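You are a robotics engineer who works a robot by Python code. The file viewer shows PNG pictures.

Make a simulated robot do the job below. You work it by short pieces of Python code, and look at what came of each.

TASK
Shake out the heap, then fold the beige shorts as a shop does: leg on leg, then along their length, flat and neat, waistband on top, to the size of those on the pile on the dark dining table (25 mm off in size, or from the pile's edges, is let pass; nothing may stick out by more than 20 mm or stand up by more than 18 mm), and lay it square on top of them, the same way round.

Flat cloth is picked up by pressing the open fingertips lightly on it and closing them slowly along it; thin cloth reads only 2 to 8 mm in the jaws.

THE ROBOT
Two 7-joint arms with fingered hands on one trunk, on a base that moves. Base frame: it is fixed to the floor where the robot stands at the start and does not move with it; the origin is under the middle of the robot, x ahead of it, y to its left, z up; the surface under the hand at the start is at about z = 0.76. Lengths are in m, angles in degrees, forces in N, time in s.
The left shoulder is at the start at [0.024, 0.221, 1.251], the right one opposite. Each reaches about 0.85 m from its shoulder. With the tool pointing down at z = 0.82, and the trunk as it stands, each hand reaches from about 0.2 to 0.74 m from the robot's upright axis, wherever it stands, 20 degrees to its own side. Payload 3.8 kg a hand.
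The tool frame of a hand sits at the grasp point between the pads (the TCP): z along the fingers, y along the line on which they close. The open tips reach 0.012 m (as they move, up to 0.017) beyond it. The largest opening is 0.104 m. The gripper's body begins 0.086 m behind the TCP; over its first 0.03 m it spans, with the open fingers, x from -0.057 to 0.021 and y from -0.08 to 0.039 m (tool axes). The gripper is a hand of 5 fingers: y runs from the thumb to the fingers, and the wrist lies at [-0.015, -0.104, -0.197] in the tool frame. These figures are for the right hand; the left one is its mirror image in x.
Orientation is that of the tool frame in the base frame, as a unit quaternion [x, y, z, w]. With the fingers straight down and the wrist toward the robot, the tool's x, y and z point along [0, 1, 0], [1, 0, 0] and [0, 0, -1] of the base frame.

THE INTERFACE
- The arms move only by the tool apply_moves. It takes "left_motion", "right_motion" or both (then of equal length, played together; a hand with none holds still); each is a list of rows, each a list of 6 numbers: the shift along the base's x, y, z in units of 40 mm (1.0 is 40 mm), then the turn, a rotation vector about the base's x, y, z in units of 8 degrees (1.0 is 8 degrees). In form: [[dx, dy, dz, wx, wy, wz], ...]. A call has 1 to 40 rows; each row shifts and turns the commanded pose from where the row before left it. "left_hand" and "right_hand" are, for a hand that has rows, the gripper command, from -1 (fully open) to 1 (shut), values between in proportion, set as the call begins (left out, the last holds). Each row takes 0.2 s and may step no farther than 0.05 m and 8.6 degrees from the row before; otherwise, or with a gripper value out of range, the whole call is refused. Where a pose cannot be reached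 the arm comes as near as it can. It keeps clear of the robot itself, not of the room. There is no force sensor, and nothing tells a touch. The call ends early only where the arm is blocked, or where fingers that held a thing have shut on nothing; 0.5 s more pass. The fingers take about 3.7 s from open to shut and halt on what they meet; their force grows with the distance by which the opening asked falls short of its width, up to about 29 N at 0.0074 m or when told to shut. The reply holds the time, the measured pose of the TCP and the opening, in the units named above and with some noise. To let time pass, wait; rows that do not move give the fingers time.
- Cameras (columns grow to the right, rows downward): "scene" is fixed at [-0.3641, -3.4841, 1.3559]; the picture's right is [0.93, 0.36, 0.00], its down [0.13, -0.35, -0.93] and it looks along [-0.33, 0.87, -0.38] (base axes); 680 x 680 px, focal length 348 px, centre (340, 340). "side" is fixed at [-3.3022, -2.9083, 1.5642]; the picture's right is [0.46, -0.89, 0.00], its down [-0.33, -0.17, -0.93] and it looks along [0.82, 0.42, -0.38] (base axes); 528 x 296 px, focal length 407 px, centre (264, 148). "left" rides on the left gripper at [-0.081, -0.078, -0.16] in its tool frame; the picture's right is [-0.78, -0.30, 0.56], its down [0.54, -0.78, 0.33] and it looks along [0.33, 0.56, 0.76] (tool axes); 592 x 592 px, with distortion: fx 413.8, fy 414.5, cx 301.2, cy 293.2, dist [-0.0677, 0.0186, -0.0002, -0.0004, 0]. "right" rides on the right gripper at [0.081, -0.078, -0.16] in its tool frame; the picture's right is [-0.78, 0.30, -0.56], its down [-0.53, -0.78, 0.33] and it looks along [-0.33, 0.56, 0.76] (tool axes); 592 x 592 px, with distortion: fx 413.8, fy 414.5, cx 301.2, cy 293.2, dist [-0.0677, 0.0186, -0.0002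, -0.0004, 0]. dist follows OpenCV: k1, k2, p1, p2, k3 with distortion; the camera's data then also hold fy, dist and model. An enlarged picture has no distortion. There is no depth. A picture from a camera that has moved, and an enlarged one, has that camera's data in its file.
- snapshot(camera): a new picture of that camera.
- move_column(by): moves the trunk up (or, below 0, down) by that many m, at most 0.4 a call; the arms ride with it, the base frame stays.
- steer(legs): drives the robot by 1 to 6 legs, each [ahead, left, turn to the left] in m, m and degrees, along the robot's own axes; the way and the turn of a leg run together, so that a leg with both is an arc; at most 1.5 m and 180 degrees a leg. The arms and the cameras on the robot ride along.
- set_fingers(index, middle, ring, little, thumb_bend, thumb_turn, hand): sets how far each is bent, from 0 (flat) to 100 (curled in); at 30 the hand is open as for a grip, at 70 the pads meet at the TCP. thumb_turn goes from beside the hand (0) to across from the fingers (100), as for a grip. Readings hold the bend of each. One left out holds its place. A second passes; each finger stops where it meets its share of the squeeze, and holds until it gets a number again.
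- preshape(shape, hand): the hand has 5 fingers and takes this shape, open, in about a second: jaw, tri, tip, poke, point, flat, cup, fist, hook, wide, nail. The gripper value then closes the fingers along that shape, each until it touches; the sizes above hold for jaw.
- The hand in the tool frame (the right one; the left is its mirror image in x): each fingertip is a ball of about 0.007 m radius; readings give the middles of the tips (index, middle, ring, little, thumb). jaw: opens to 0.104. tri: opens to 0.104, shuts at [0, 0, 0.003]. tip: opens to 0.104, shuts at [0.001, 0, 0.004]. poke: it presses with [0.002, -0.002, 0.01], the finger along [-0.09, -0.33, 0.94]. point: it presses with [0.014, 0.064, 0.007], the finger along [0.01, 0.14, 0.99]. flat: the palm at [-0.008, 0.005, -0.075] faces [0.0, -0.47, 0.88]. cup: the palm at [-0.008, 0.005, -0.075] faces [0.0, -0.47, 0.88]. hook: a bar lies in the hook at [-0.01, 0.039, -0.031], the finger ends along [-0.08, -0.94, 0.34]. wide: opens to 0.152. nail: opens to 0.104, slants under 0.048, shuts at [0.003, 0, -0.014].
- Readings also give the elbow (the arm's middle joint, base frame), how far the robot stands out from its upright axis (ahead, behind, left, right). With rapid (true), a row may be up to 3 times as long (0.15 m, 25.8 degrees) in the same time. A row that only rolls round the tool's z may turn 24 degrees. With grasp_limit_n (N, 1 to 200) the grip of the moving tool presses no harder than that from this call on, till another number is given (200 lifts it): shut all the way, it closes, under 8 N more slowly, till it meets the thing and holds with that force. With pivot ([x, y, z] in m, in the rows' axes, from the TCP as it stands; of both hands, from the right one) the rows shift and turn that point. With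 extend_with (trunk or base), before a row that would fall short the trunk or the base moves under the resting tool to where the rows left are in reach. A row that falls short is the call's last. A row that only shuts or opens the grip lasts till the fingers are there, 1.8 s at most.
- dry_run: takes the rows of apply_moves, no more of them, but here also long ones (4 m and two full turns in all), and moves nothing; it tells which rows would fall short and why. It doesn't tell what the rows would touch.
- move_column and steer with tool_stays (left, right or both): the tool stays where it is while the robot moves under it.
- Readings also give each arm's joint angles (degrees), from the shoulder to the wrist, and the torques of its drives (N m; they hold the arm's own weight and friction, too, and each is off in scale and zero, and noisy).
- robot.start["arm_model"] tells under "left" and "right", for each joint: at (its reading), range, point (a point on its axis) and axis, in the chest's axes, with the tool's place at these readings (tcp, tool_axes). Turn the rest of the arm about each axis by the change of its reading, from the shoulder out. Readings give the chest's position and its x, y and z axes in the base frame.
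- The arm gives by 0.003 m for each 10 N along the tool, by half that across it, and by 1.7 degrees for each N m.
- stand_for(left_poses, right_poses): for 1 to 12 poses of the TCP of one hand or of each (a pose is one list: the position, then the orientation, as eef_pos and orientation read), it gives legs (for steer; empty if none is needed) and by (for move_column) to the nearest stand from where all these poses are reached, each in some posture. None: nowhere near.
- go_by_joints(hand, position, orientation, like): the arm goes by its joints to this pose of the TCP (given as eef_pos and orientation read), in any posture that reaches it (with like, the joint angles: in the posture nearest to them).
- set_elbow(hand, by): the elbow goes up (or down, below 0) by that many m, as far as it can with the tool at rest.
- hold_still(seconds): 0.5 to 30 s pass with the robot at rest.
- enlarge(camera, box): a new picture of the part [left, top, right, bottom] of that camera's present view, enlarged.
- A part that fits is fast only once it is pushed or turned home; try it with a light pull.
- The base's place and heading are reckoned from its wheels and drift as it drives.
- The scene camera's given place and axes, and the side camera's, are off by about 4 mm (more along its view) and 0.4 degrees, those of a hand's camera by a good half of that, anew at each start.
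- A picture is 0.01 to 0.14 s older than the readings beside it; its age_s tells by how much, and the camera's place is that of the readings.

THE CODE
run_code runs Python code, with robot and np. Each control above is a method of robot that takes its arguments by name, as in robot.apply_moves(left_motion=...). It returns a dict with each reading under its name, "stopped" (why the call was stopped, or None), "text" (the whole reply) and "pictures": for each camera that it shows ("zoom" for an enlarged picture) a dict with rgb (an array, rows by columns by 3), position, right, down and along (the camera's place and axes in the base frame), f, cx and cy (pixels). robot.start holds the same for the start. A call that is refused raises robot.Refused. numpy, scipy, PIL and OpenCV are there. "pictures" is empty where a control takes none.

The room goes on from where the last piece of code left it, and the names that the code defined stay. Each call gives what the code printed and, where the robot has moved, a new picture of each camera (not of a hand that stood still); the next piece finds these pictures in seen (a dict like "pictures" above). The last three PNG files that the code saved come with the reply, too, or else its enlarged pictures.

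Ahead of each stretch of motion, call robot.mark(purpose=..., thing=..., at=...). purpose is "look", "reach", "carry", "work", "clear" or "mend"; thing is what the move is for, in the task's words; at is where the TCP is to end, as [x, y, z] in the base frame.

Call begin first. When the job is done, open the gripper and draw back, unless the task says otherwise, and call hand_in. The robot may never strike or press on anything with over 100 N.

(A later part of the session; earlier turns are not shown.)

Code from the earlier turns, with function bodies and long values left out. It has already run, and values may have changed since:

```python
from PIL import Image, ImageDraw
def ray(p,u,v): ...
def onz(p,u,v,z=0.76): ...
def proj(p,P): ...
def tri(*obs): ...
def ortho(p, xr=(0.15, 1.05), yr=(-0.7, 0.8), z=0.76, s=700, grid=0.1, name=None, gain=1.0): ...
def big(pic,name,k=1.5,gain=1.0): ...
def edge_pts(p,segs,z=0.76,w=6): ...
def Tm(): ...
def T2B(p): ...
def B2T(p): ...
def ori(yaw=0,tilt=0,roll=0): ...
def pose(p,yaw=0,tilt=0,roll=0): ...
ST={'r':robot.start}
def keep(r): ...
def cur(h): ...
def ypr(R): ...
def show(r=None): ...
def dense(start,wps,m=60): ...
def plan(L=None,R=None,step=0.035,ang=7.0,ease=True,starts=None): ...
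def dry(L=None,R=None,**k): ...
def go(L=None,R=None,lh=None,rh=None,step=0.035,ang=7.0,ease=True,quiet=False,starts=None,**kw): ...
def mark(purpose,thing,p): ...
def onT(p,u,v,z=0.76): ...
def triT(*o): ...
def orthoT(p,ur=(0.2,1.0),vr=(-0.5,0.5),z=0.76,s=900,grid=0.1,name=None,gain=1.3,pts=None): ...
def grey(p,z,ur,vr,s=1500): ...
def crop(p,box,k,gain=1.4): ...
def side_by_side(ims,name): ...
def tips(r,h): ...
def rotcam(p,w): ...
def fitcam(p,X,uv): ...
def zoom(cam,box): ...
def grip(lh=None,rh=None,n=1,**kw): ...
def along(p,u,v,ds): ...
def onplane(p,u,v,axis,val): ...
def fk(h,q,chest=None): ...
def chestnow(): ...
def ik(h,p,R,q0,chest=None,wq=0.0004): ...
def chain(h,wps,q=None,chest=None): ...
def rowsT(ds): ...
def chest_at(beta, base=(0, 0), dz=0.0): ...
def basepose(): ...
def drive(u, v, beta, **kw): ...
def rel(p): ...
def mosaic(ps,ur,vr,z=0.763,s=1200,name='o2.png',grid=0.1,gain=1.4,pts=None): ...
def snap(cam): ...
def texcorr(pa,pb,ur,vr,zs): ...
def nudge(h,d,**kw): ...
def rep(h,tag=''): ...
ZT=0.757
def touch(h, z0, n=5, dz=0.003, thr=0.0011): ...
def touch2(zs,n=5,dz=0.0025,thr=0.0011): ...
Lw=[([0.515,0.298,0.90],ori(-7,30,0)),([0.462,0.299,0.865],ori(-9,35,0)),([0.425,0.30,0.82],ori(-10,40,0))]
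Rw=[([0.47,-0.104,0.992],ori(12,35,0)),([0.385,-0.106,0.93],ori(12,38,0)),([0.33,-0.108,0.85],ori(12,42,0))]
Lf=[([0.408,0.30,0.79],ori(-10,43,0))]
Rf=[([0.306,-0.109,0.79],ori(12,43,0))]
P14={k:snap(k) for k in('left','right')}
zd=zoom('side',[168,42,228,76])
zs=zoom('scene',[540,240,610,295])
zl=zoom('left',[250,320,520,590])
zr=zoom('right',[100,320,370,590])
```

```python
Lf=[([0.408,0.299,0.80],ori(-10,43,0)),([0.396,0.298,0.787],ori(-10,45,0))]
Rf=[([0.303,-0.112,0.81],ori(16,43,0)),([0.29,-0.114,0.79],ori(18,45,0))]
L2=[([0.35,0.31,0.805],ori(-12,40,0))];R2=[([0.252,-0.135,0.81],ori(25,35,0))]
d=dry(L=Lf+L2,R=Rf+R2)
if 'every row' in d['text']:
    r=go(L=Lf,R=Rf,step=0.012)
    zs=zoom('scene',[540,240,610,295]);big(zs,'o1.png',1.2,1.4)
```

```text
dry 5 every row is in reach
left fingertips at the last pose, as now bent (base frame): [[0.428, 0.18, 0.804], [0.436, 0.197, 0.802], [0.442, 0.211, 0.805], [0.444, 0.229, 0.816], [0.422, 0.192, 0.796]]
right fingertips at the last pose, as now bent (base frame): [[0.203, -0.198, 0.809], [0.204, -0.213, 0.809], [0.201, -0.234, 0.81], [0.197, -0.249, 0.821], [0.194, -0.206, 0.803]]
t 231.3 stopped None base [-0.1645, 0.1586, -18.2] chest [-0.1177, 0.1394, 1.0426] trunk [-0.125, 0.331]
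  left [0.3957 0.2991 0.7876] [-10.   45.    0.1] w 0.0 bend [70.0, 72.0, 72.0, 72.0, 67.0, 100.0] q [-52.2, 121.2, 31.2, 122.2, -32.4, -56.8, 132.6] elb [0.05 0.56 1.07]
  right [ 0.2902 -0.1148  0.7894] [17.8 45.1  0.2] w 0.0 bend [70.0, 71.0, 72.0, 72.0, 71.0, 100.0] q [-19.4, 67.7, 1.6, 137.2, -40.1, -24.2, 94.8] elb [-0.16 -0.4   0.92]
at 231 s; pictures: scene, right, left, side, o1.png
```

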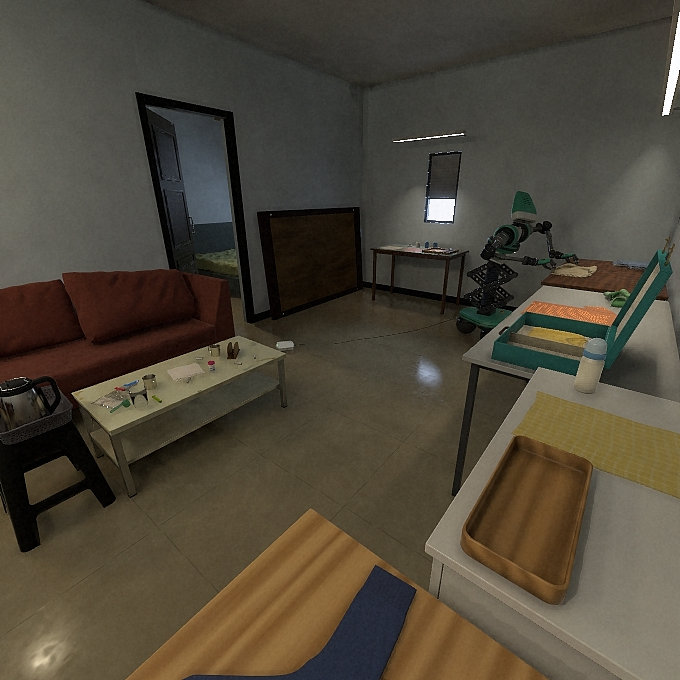

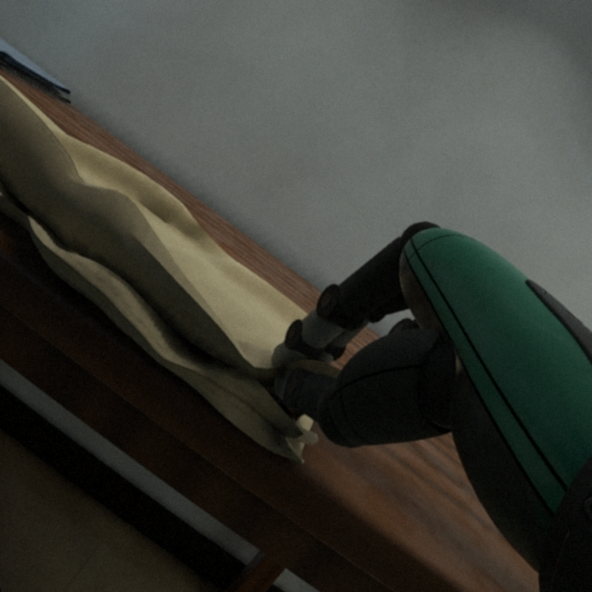

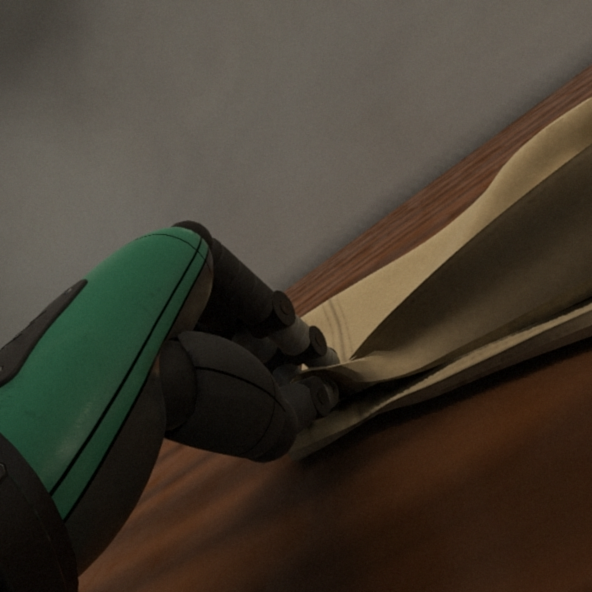

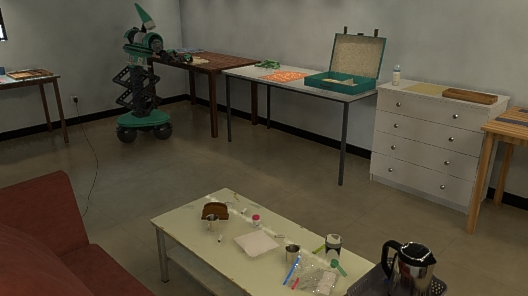

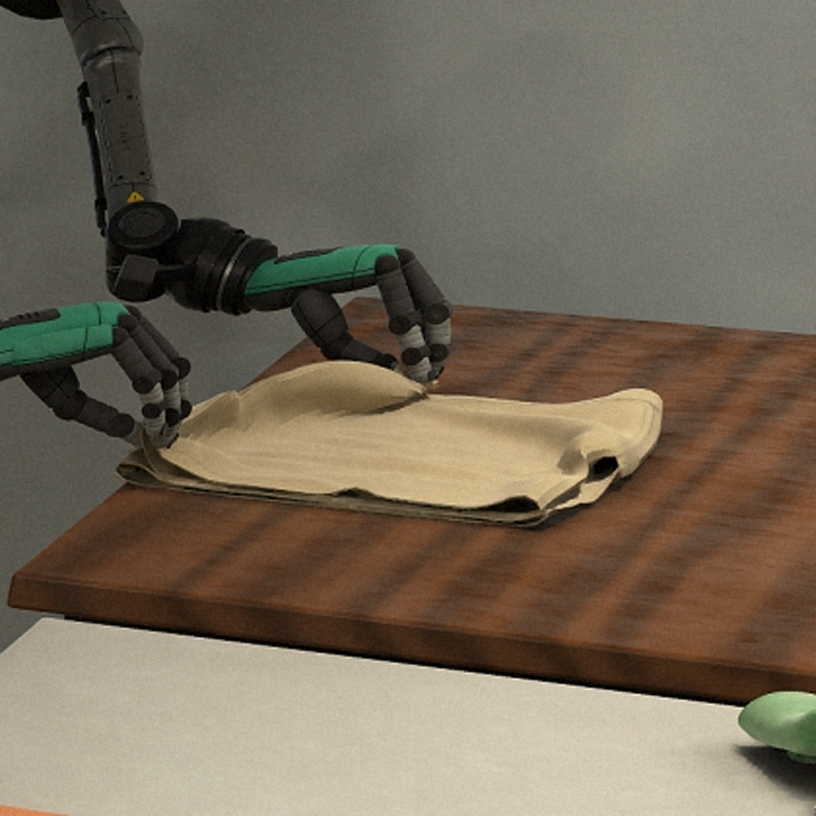

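```python
mark('clear','beige shorts',[0.30,-0.14,0.95])
r=go(L=[([0.394,0.298,0.792],None)],R=[([0.288,-0.114,0.794],None)],lh=0.4,rh=0.4,quiet=True)
r=grip(lh=0.4,rh=0.4,n=2)
L2=[([0.35,0.31,0.81],ori(-12,40,0)),([0.33,0.31,0.90],ori(-20,20,0)),([0.36,0.29,1.0],ori(-30,0,0))]
R2=[([0.25,-0.135,0.812],ori(25,35,0)),([0.26,-0.14,0.90],ori(28,18,0)),([0.30,-0.13,0.99],ori(30,2,0))]
d=dry(L=L2,R=R2)
if 'every row' not in d['text']: L2=L2[:1];R2=R2[:1]
r=go(L=L2,R=R2,step=0.025)
P15={k:snap(k) for k in('left','right')}
mosaic([P15['right'],P15['left']],(0.2,0.7),(-0.25,0.42),z=0.765,name='o1.png',s=1500,grid=0.05)
zs=zoom('scene',[545,250,615,290]);Image.fromarray(np.clip(zs['rgb'][180:500]*1.4,0,255).astype(np.uint8)).resize((1190,560),Image.LANCZOS).save('o2.png')
```

```text
dry 10 right hand would fall short: row 3, 4 (row 3: joint 1, 4 at its end (1 is at the shoulder); short by 0.006 m and 1.0 degrees; another posture of the arm reaches the last pose; with extend_with the robot looks for a place from which the rows are in reach)
left fingertips at the last pose, as now bent (base frame): [[0.442, 0.145, 0.996], [0.455, 0.156, 0.996], [0.467, 0.167, 0.999], [0.48, 0.176, 1.012], [0.415, 0.183, 0.997]]
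right fingertips at the last pose, as now bent (base frame): [[0.266, -0.206, 0.986], [0.27, -0.222, 0.986], [0.273, -0.239, 0.99], [0.278, -0.253, 1.002], [0.222, -0.222, 0.986]]
t 233.6 stopped None base [-0.1646, 0.1587, -18.2] chest [-0.1184, 0.1398, 1.0432] trunk [-0.125, 0.331]
  left [0.3479 0.31   0.8083] [-12.   40.4  -0. ] w 0.0315 bend [58.0, 58.0, 58.0, 58.0, 58.0, 100.0] q [-38.6, 107.5, 22.9, 132.9, -28.2, -47.3, 120.6] elb [-0.02  0.59  1.07]
  right [ 0.2493 -0.1353  0.8112] [25.1 34.9  0. ] w 0.0317 bend [58.0, 57.0, 58.0, 58.0, 57.0, 100.0] q [-63.6, 71.3, 52.5, 143.5, -3.7, -13.7, 72.3] elb [-0.19 -0.41  1.  ]
at 234 s; pictures: scene, right, left, side, o1.png, o2.png
```

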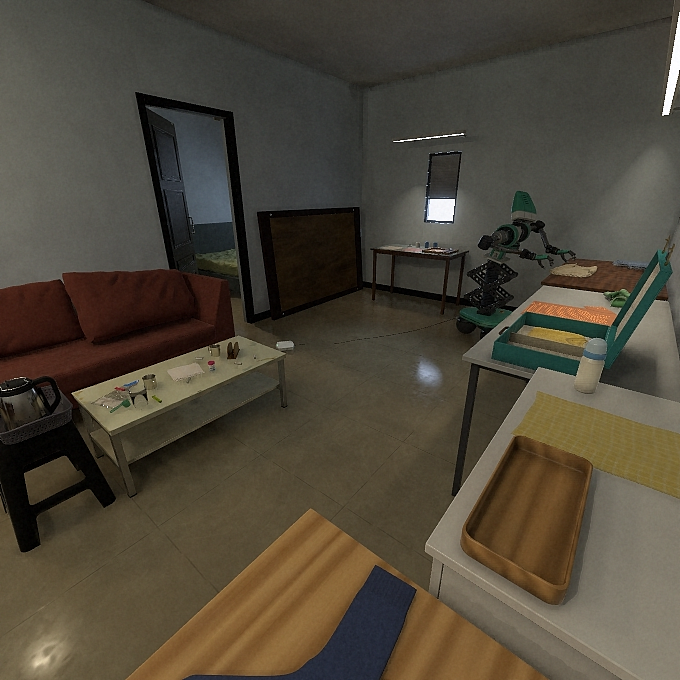

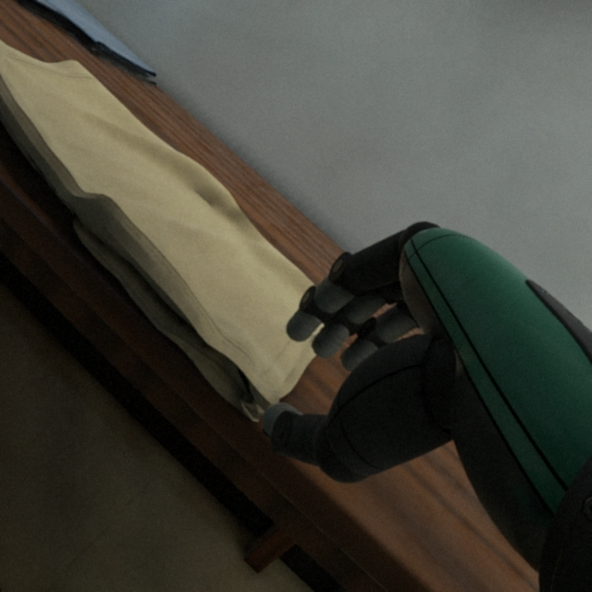

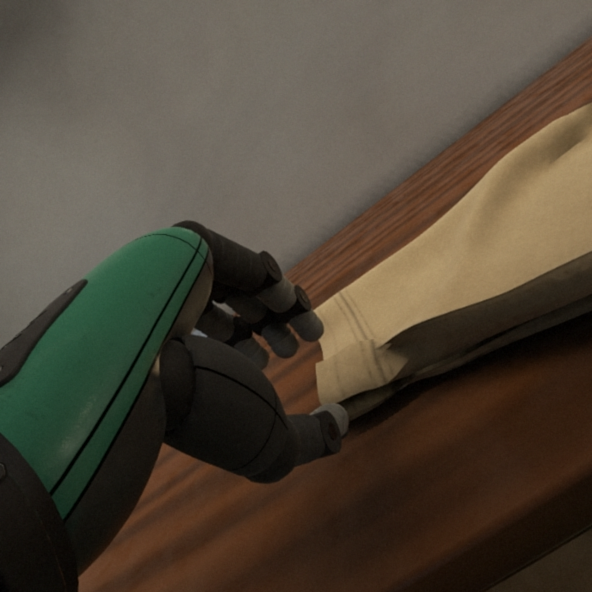

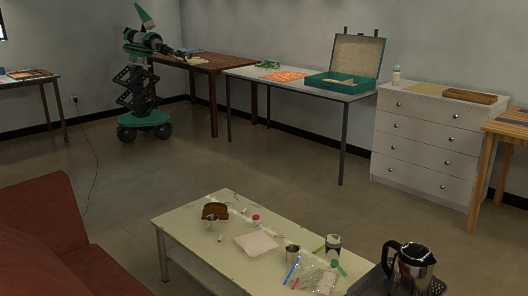

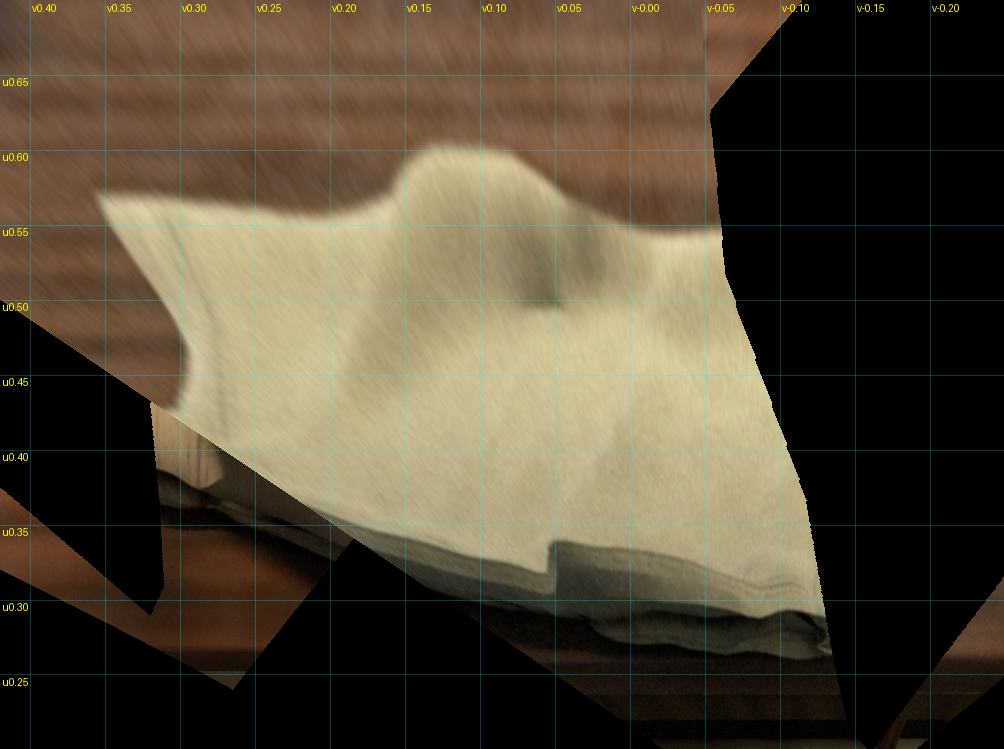

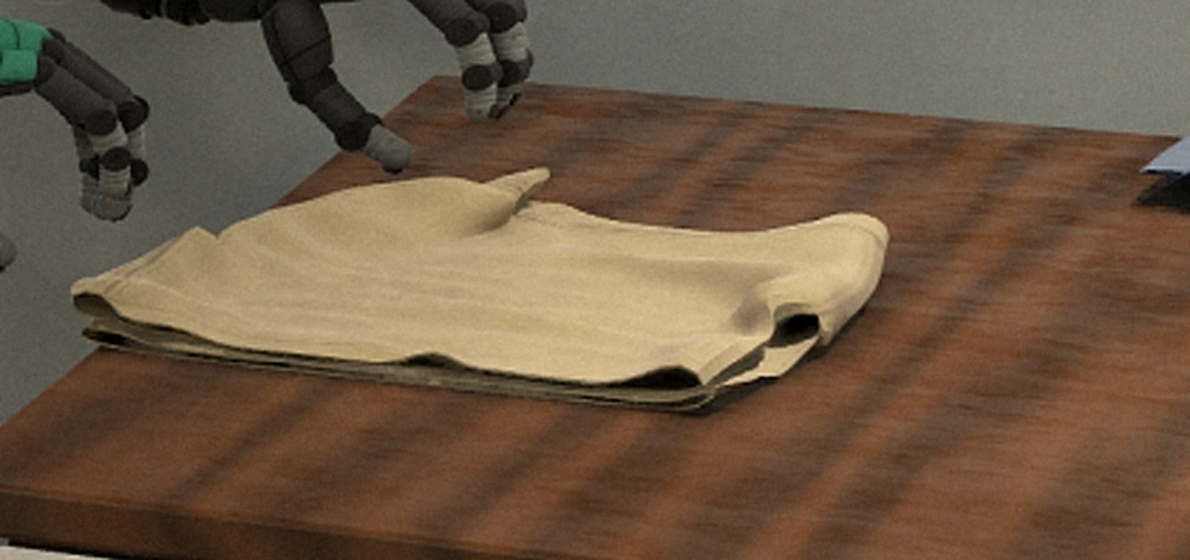

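```python
mark('reach','beige shorts',[0.40,0.15,0.85])
r=keep(robot.move_column(by=0.15));show()
def gj(h,p,R,like):
    q,e,ea,pts=ik(h,np.array(p),R,like);print('ik',q.round(0),round(e,4),'elb',pts[3].round(2))
    r=keep(robot.go_by_joints(hand=h,position=[float(x) for x in T2B(p)],orientation=[float(x) for x in R.as_quat()],like=[float(x) for x in q]));return r
Lw=[([0.31,0.31,0.99],ori(-30,0,0))];Rw=[([0.29,-0.13,0.99],ori(30,0,0))]
chain('left',Lw);chain('right',Rw)
chain('left',Lw,q=[70,50,-50,110,60,-75,30]);chain('right',Rw,q=[70,50,-50,110,60,-75,30])
d=dry(L=Lw,R=Rw)
```

```text
t 236.0 stopped None base [-0.1646, 0.1586, -18.2] chest [-0.1712, 0.1571, 1.2031] trunk [-0.275, 0.181]
  left [0.3496 0.3104 0.9594] [-11.9  40.5   0.1] w 0.0315 bend [58.0, 58.0, 58.0, 58.0, 58.0, 100.0] q [-64.5, 114.9, 37.5, 120.6, -28.1, -44.5, 125.2] elb [-0.03  0.57  1.23]
  right [ 0.25   -0.1355  0.9609] [25.1 34.9 -0.1] w 0.0317 bend [58.0, 57.0, 58.0, 58.0, 57.0, 100.0] q [-29.7, 70.8, 12.7, 132.9, 22.7, -16.4, 42.0] elb [-0.2  -0.4   1.11]
l [0.31 0.31 0.99] q [-62. 114.  62. 111.  85. -44.  18.] err 0.000 0.1 elb [-0.03  0.57  1.24] wr [0.23 0.38 1.19]
r [ 0.29 -0.13  0.99] q [-43. 117.  39. 114.  91. -36.  17.] err 0.000 0.0 elb [-0.05 -0.38  1.28] wr [ 0.21 -0.2   1.19]
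l [0.31 0.31 0.99] q [ 60.  63. -51. 111.  70. -65.  12.] err 0.000 0.0 elb [-0.03  0.57  1.13] wr [0.23 0.38 1.19]
r [ 0.29 -0.13  0.99] q [ 58.  67. -50. 114.  72. -64.  12.] err 0.000 0.0 elb [-0.06 -0.39  1.14] wr [ 0.21 -0.2   1.19]
dry 8 left hand would fall short: row 7 (row 7: joint 2 at its end (1 is at the shoulder); short by 0.005 m and 5.0 degrees; another posture of the arm reaches the last pose; with extend_with the robot looks for a place from which the rows are in reach)
left fingertips at the last pose, as now bent (base frame): [[0.401, 0.178, 0.987], [0.414, 0.19, 0.987], [0.426, 0.201, 0.989], [0.439, 0.21, 1.002], [0.374, 0.217, 0.988]]
right fingertips at the last pose, as now bent (base frame): [[0.257, -0.202, 0.987], [0.26, -0.219, 0.987], [0.264, -0.235, 0.991], [0.269, -0.25, 1.003], [0.212, -0.218, 0.988]]
at 236 s; pictures: scene, right, left, side
```

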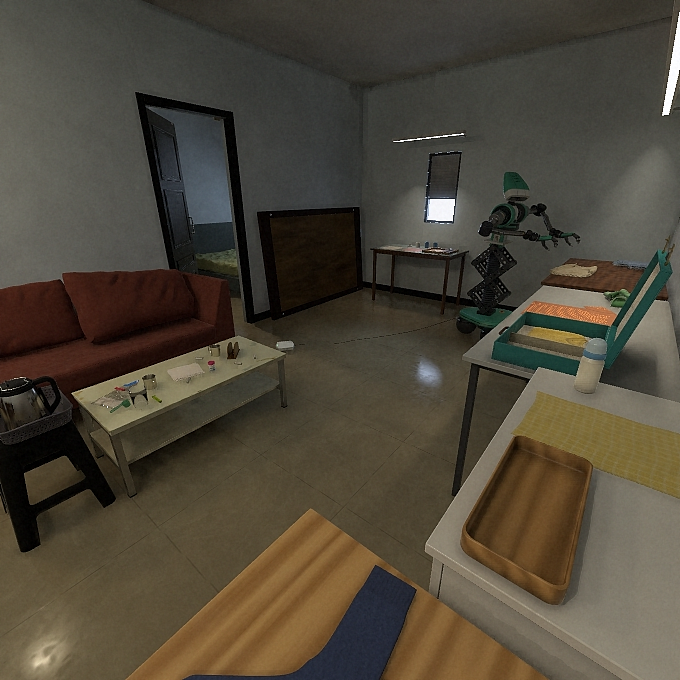

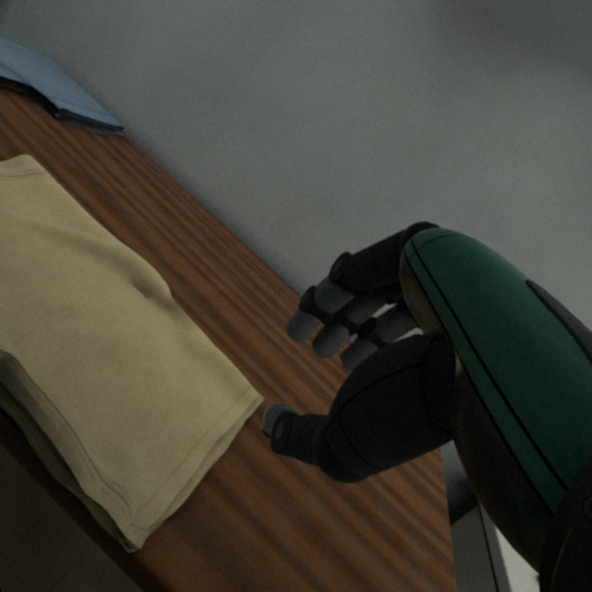

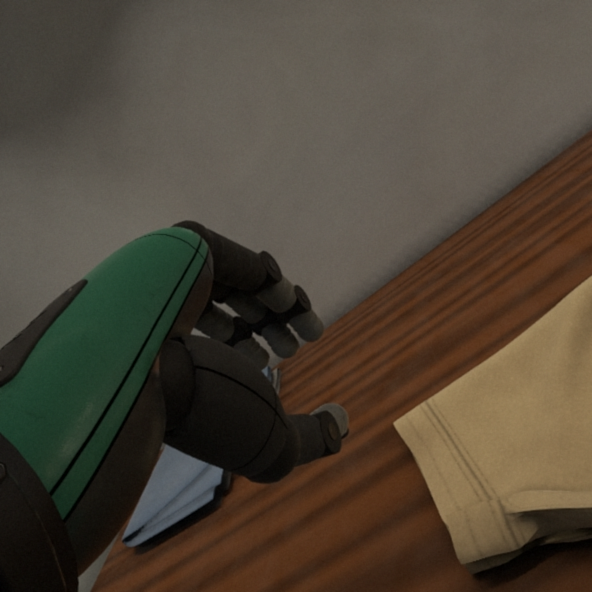

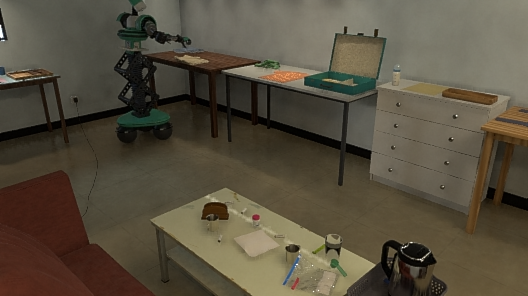

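```python
r=gj('left',[0.31,0.29,0.97],ori(-30,0,0),[60,60,-51,111,70,-65,12])
r=gj('right',[0.29,-0.11,0.97],ori(30,0,0),[58,60,-50,114,72,-64,12]);show()
P16={k:snap(k) for k in('left','right')}
mosaic([P16['right'],P16['left']],(0.22,0.65),(-0.22,0.40),z=0.768,name='o1.png',s=1700,grid=0.05)
zd=zoom('side',[168,46,222,76]);big(zd,'o2.png',1.9,1.3)
```

```text
ik [ 58.  61. -52. 111.  66. -64.  15.] 0.0 elb [-0.03  0.56  1.12]
ik [ 56.  64. -51. 115.  67. -63.  15.] 0.0 elb [-0.05 -0.38  1.12]
t 243.4 stopped None base [-0.1645, 0.1586, -18.2] chest [-0.1711, 0.1569, 1.203] trunk [-0.275, 0.181]
  left [0.3106 0.2899 0.9704] [-30.    0.    0.1] w 0.0315 bend [58.0, 58.0, 58.0, 58.0, 58.0, 100.0] q [56.6, 59.8, -50.1, 111.3, 65.5, -65.3, 14.9] elb [-0.03  0.56  1.11]
  right [ 0.2906 -0.1098  0.9701] [30.  -0.2  0. ] w 0.0317 bend [58.0, 57.0, 58.0, 58.0, 57.0, 100.0] q [54.9, 63.5, -49.4, 114.7, 67.2, -64.3, 14.7] elb [-0.05 -0.38  1.12]
at 243 s; pictures: scene, right, left, side, o1.png, o2.png
```

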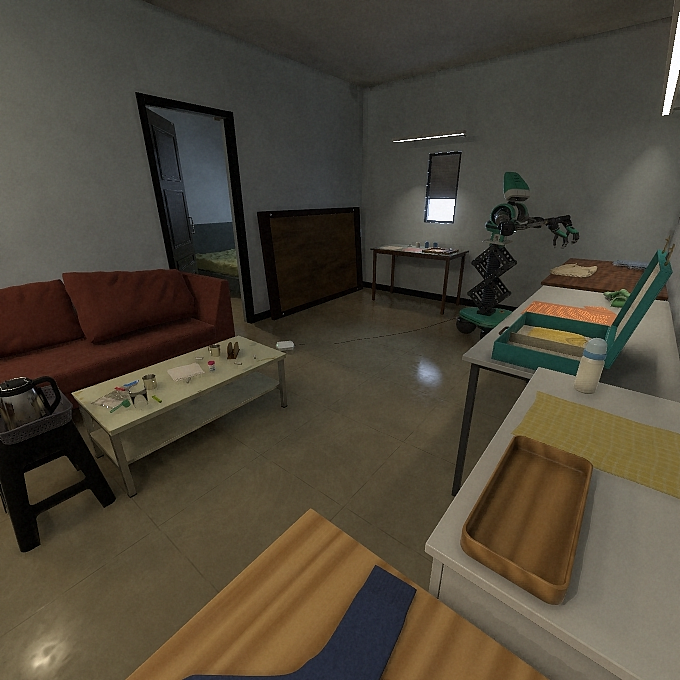

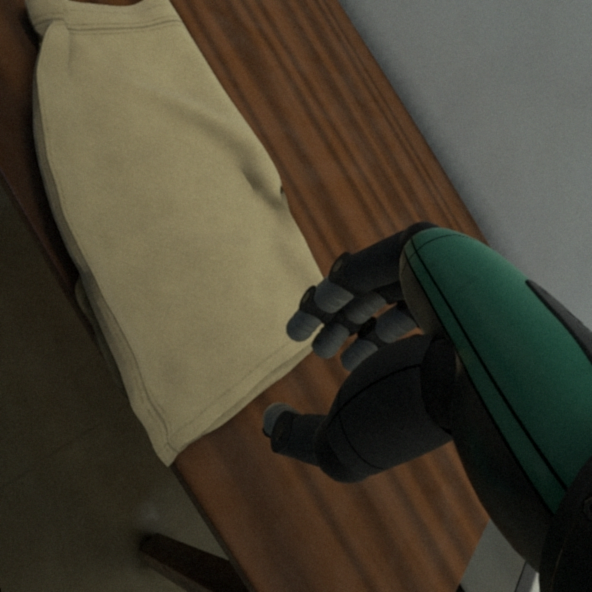

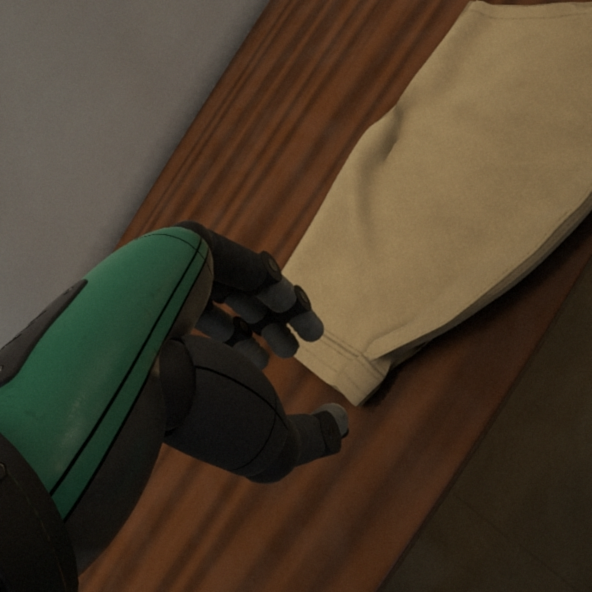

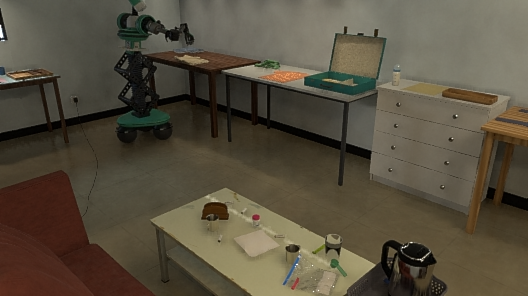

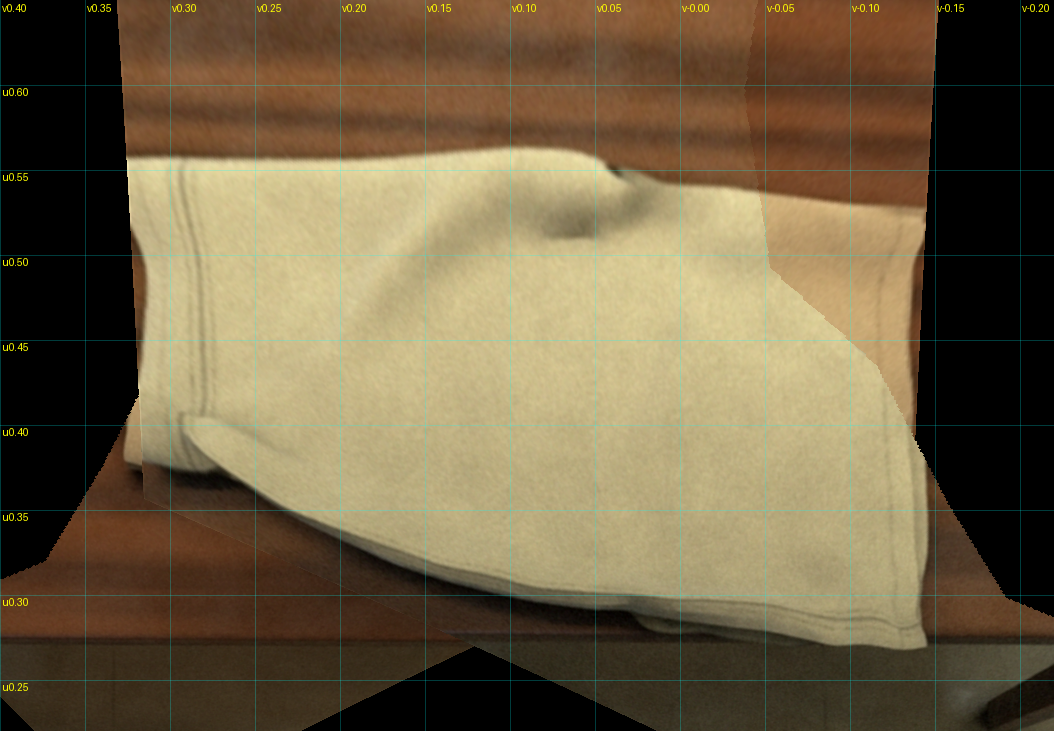

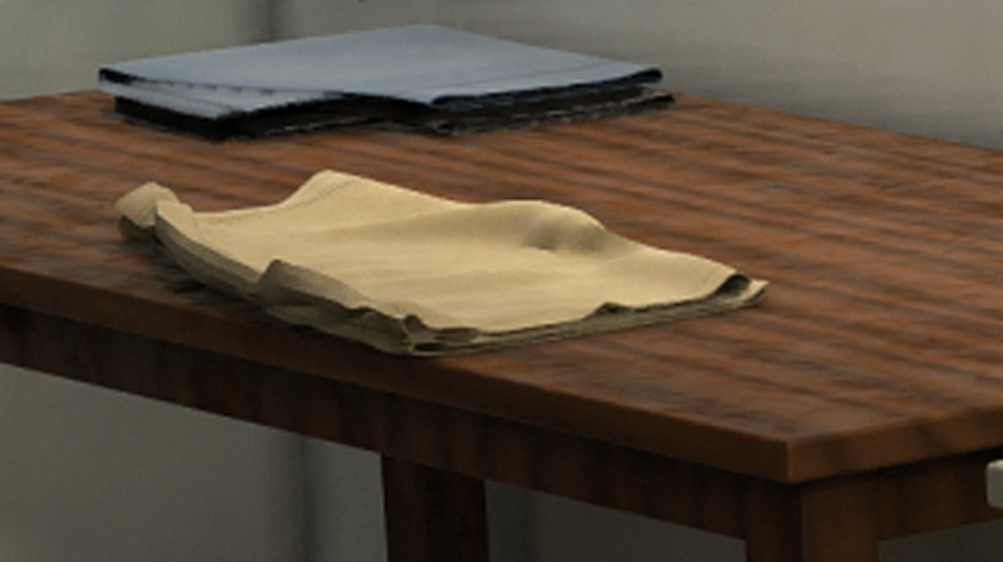

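```python
print('bulge',triT((P16['right'],262,175),(P16['left'],385,135)))
mark('reach','beige shorts',[0.45,0.1,0.8])
for h in('left','right'):
    r=keep(robot.preshape(shape='flat',hand=h));print(h,r[h+'_fingertips'],r[h+'_bend'])
zs=zoom('scene',[535,205,605,265]);big(zs,'o1.png',1.2,1.6)
```

```text
bulge (array([0.5198, 0.0585, 0.7807]), [0.0018, 0.0018])
left [[-0.012, 0.0952, -0.0222], [0.0108, 0.1001, -0.0126], [0.0314, 0.0894, -0.0167], [0.054, 0.07, -0.0307], [-0.0465, 0.0533, -0.0463]] [2.0, 4.0, 7.0, 10.0, 34.0, 18.0]
right [[0.0125, 0.0934, -0.0216], [-0.0111, 0.1029, -0.0163], [-0.0318, 0.0916, -0.0183], [-0.054, 0.0695, -0.0317], [0.0438, 0.0537, -0.0454]] [3.0, 2.0, 6.0, 10.0, 33.0, 19.0]
at 245 s; pictures: scene, right, left, side, o1.png
```

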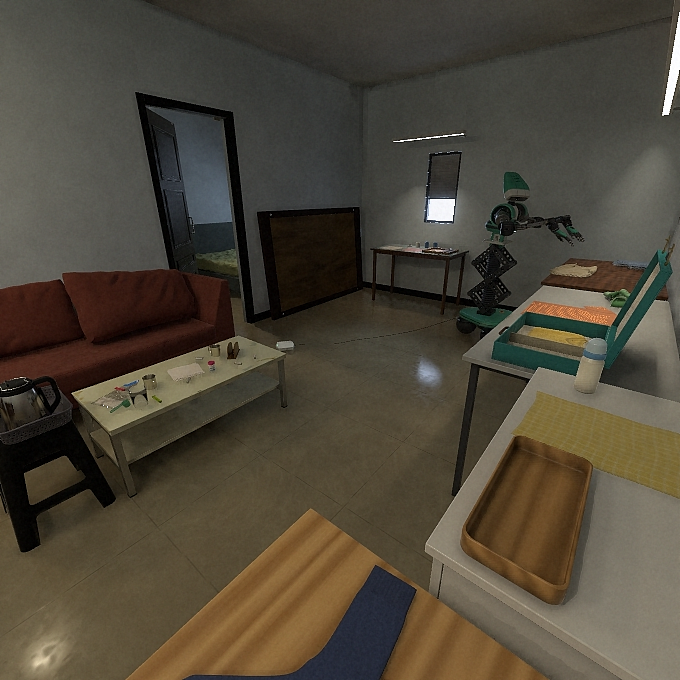

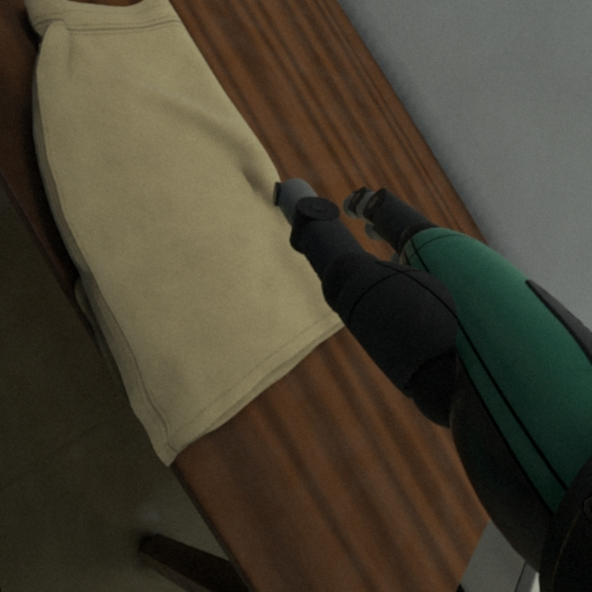

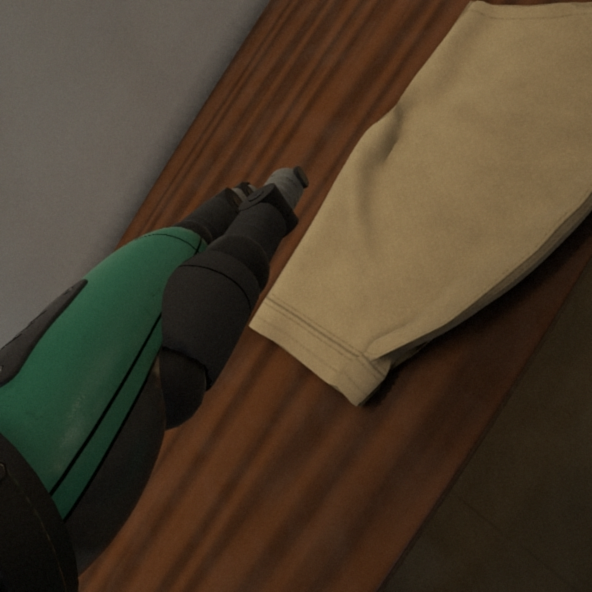

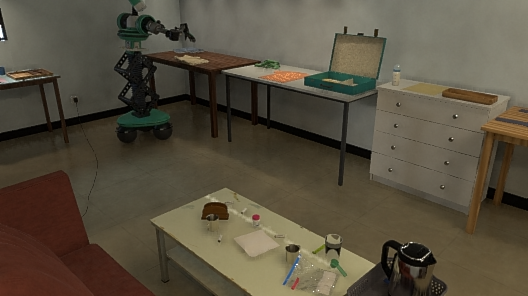

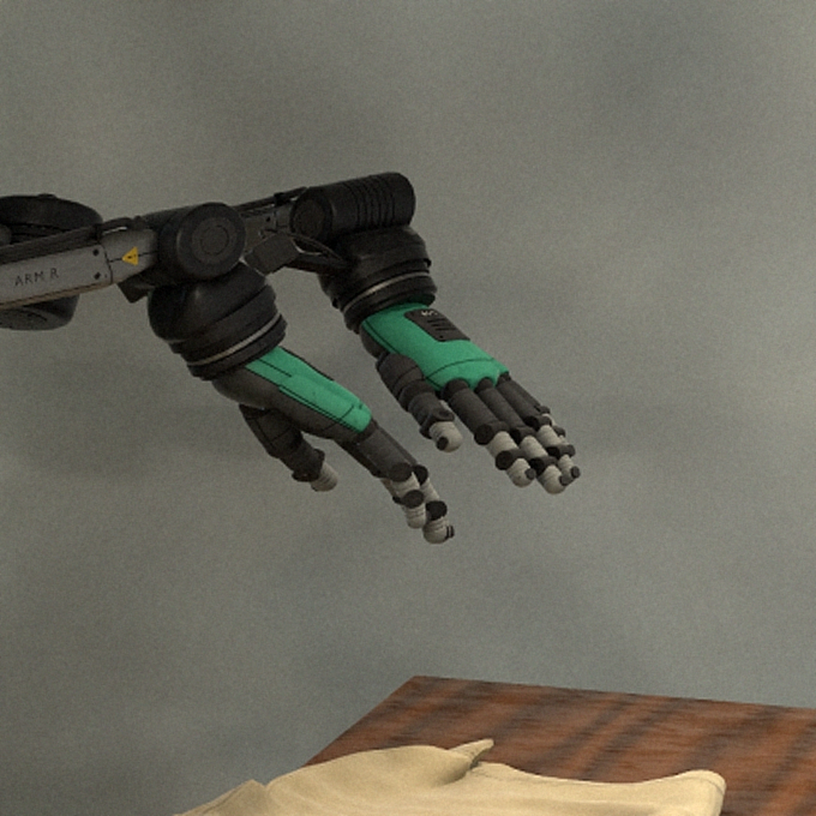

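```python
def pad(h,X,yaw,tilt=30,roll=0):
    R=ori(yaw,tilt,roll);Pp=np.array([-0.012 if h=='right' else 0.012,0.078,-0.022])
    return np.array(X)-Tm().T@R.apply(Pp),R
def padz(h):
    p,R=cur(h);return (p+Tm().T@R.apply([-0.012 if h=='right' else 0.012,0.078,-0.022]))
Lw=[pad('left',[0.54,0.285,0.83],-20),pad('left',[0.543,0.285,0.772],-20)]
Rw=[pad('right',[0.54,0.075,0.83],20),pad('right',[0.543,0.075,0.772],20)]
chain('left',Lw);chain('right',Rw)
d=dry(L=Lw,R=Rw)
if 'every row' in d['text']:
    mark('work','beige shorts',Rw[-1][0])
    r=go(L=Lw,R=Rw,step=0.03)
    zs_=touch2({'left':cur('left')[0][2],'right':cur('right')[0][2]},dz=0.004,thr=0.003,n=5)
    print(padz('left'),padz('right'),ST['r']['left_bend'],ST['r']['right_bend'])
    zs=zoom('scene',[545,250,615,290]);Image.fromarray(np.clip(zs['rgb'][130:500]*1.4,0,255).astype(np.uint8)).resize((1190,647),Image.LANCZOS).save('o2.png')
```

```text
l [0.48 0.29 0.77] q [ 48.  33. -60.  57.  55.  -3.   2.] err 0.000 0.0 elb [0.02 0.45 1.02] wr [0.31 0.37 0.89]
l [0.49 0.29 0.71] q [ 55.  24. -83.  35.  49.  13.  24.] err 0.000 0.0 elb [0.05 0.41 1.02] wr [0.31 0.37 0.83]
r [0.48 0.07 0.77] q [ 39.   3. -33.  51.  10. -14.  12.] err 0.000 0.0 elb [ 0.01 -0.13  0.97] wr [ 0.31 -0.01  0.89]
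r [0.49 0.07 0.71] q [ 49.  -4. -38.  22.  10.   4.  15.] err 0.000 0.0 elb [ 0.04 -0.09  1.01] wr [ 0.31 -0.01  0.83]
dry 13 every row is in reach
left fingertips at the last pose, as now bent (base frame): [[0.602, 0.077, 0.782], [0.624, 0.088, 0.782], [0.629, 0.111, 0.782], [0.623, 0.144, 0.782], [0.548, 0.081, 0.782]]
right fingertips at the last pose, as now bent (base frame): [[0.552, -0.071, 0.78], [0.564, -0.094, 0.78], [0.553, -0.115, 0.776], [0.529, -0.138, 0.776], [0.505, -0.041, 0.78]]
t 248.7 stopped None base [-0.1646, 0.1587, -18.2] chest [-0.1716, 0.1572, 1.2039] trunk [-0.275, 0.181]
  left [0.485  0.2931 0.7136] [-19.8  29.6  -0.1] w 0.0 bend [0.0, 0.0, 0.0, 1.0, 70.0, 0.0] q [56.0, 23.8, -84.7, 35.0, 51.9, 12.9, 22.4] elb [0.05 0.41 1.03]
  right [0.4854 0.0681 0.7135] [20.2 30.  -0.1] w 0.096 bend [1.0, 0.0, 0.0, 0.0, 32.0, 0.0] q [48.4, -5.2, -31.8, 20.5, -10.8, 5.1, 29.7] elb [ 0.04 -0.08  1.01]
l 0.7096 [0.4852 0.2929 0.7091] [-19.9  29.7  -0.1] tipz [0.777  0.7781 0.7783 0.7767 0.7779] tq [15.69, 1.05, 4.02, 0.73, -0.03, 1.0, 0.05] w 0.0
r 0.7095 [0.4851 0.0673 0.7092] [20.1 30.  -0.1] tipz [0.7794 0.7798 0.7784 0.7799 0.7786] tq [17.23, -3.14, 0.91, 5.74, -0.01, 1.11, -0.05] w 0.096
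l 0.7056 [0.4852 0.2935 0.7066] [-19.7  29.6  -0.4] tipz [0.7746 0.7755 0.7756 0.7739 0.7768] tq [13.64, 0.82, 3.08, 0.29, -0.19, 0.47, -0.1] w 0.0
r 0.7055 [0.483 0.067 0.707] [20.1 30.2 -0.1] tipz [0.7774 0.7779 0.7764 0.7778 0.7765] tq [16.41, -1.9, 0.64, 5.63, -0.11, 1.03, -0.04] w 0.096
l 0.7016 [0.4855 0.2934 0.7055] [-19.7  29.5  -0.3] tipz [0.7733 0.7743 0.7744 0.7727 0.7753] tq [11.11, 1.67, 2.28, -0.31, -0.22, -0.45, -0.3] w 0.0
r 0.7015 [0.4821 0.0666 0.7076] [20.1 30.1  0. ] tipz [0.7779 0.7783 0.7768 0.7783 0.7771] tq [16.74, -1.9, 0.6, 5.77, -0.06, 1.08, 0.01] w 0.096
[0.54330579 0.2855844  0.76303755] [0.53922749 0.07470823 0.76572809] [0.0, 0.0, 0.0, 1.0, 70.0, 0.0] [1.0, 0.0, 0.0, 0.0, 32.0, 0.0]
at 252 s; pictures: scene, right, left, side, o2.png
```

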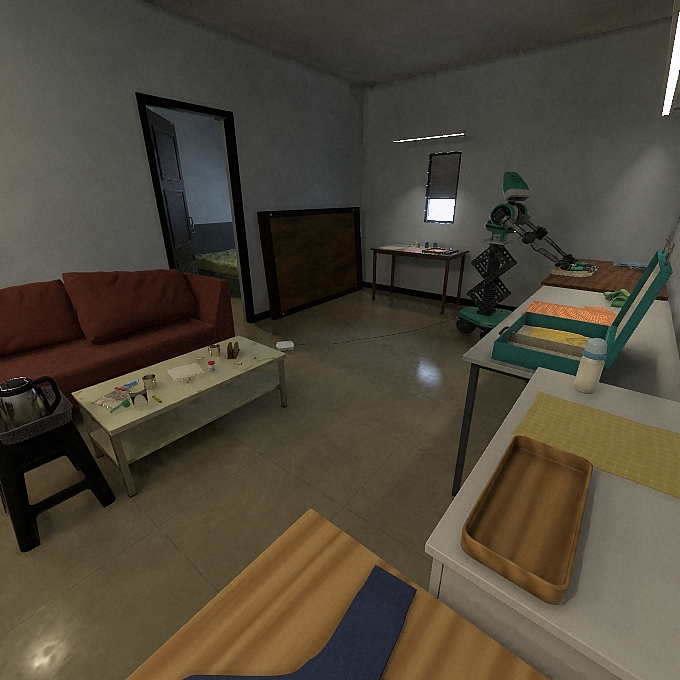

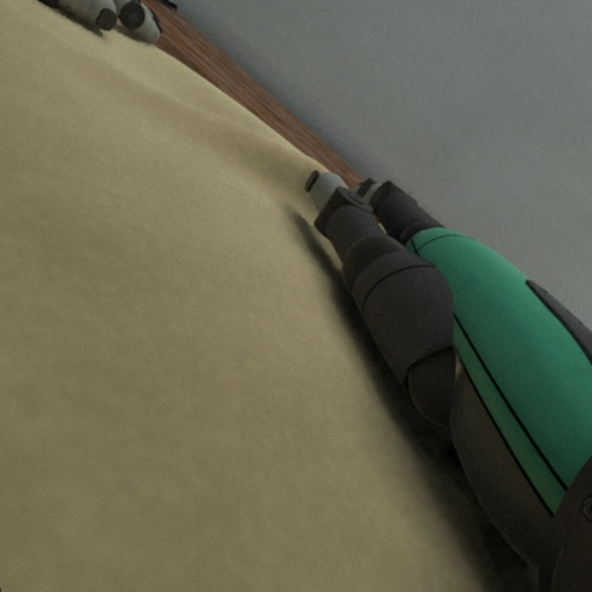

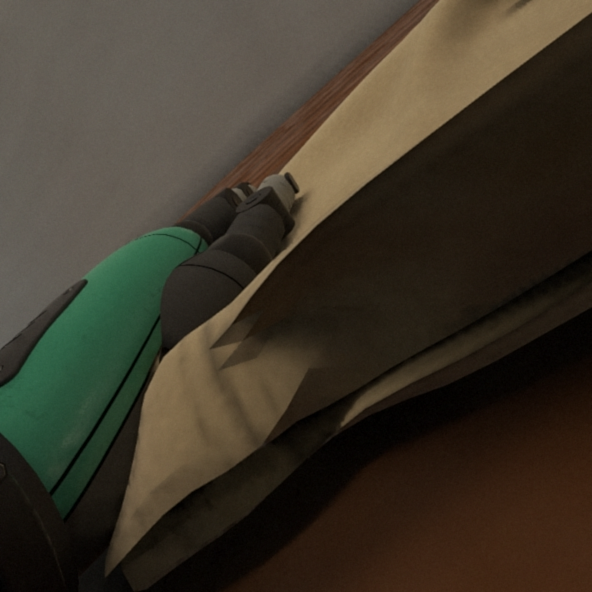

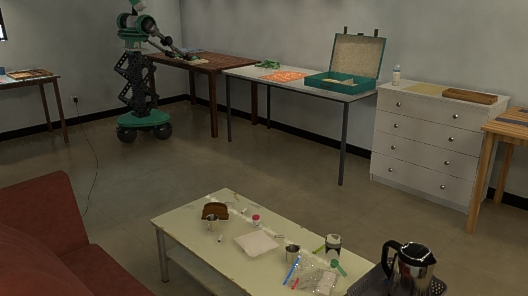

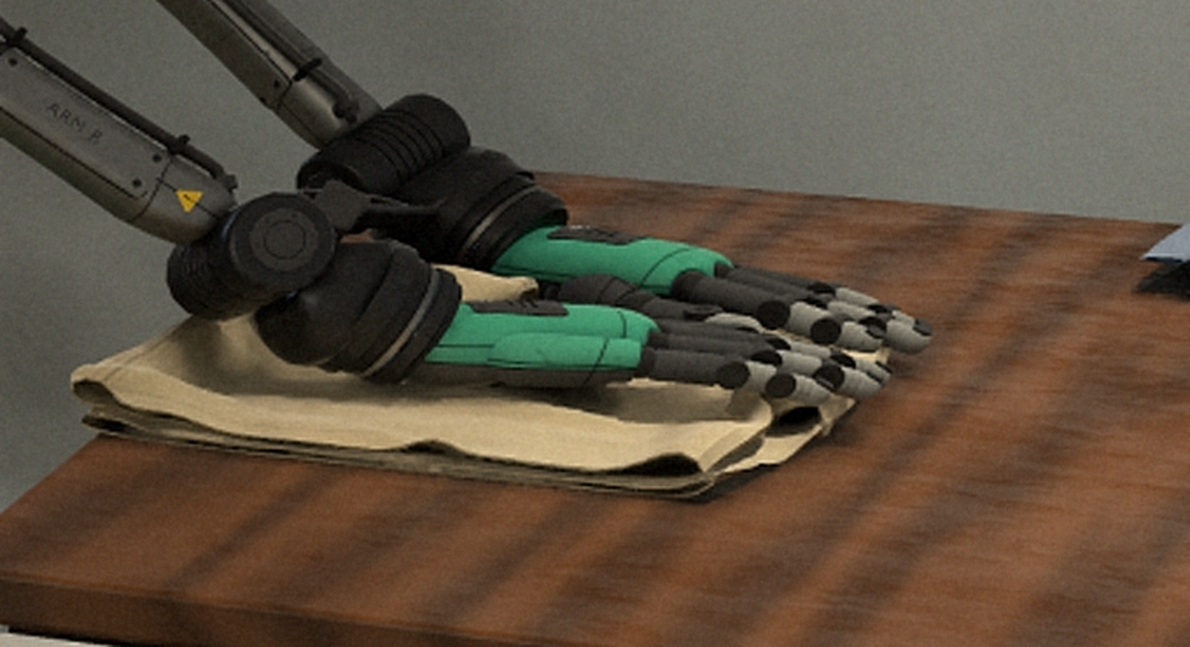

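```python
Lw=[pad('left',[0.50,0.285,0.83],-20,20),pad('left',[0.44,0.285,0.84],-20,18)]
Rw=[pad('right',[0.50,0.075,0.83],20,20),pad('right',[0.44,0.075,0.84],20,18)]
pL,pR=cur('left')[0],cur('right')[0]
r=go(L=[(pL+[0,0,0.035],None)]+Lw[1:],R=[(pR+[0,0,0.035],None)]+Rw[1:],step=0.03)
print(r['left_fingertips'],r['right_fingertips'])
r=drive(-0.10,0.10,0)
def prof(name='o2.png',box=[545,250,615,290],rows=(180,500)):
    zs=zoom('scene',box);im=np.clip(zs['rgb'][rows[0]:rows[1]]*1.4,0,255).astype(np.uint8)
    Image.fromarray(im).resize((1190,int(im.shape[0]*1.75)),Image.LANCZOS).save(name);return zs
zs=prof()
```

```text
t 253.8 stopped None base [-0.1645, 0.1586, -18.2] chest [-0.1712, 0.1572, 1.2035] trunk [-0.275, 0.181]
  left [0.3722 0.2969 0.7899] [-20.1  18.5   0.2] w 0.0 bend [0.0, 0.0, 0.0, 1.0, 32.0, 0.0] q [23.4, 41.5, -35.0, 92.3, 31.9, -31.1, 14.8] elb [-0.07  0.5   0.99]
  right [0.3737 0.0641 0.7948] [20.2 18.1 -0.2] w 0.096 bend [1.0, 0.0, 0.0, 0.0, 32.0, 0.0] q [34.2, 22.8, -50.2, 88.0, 7.3, -42.4, 36.0] elb [-0.02 -0.22  0.97]
[[-0.0106, 0.0958, -0.0236], [0.0106, 0.1064, -0.0188], [0.0327, 0.0978, -0.024], [0.0549, 0.0743, -0.0355], [-0.0393, 0.0573, -0.0467]] [[0.0118, 0.0966, -0.0253], [-0.0112, 0.1059, -0.0204], [-0.0321, 0.0977, -0.0234], [-0.0538, 0.0761, -0.0373], [0.0396, 0.0573, -0.0471]]
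base [-0.105  0.096 -0.3  ] None
at 256 s; pictures: scene, right, left, side, o2.png
```

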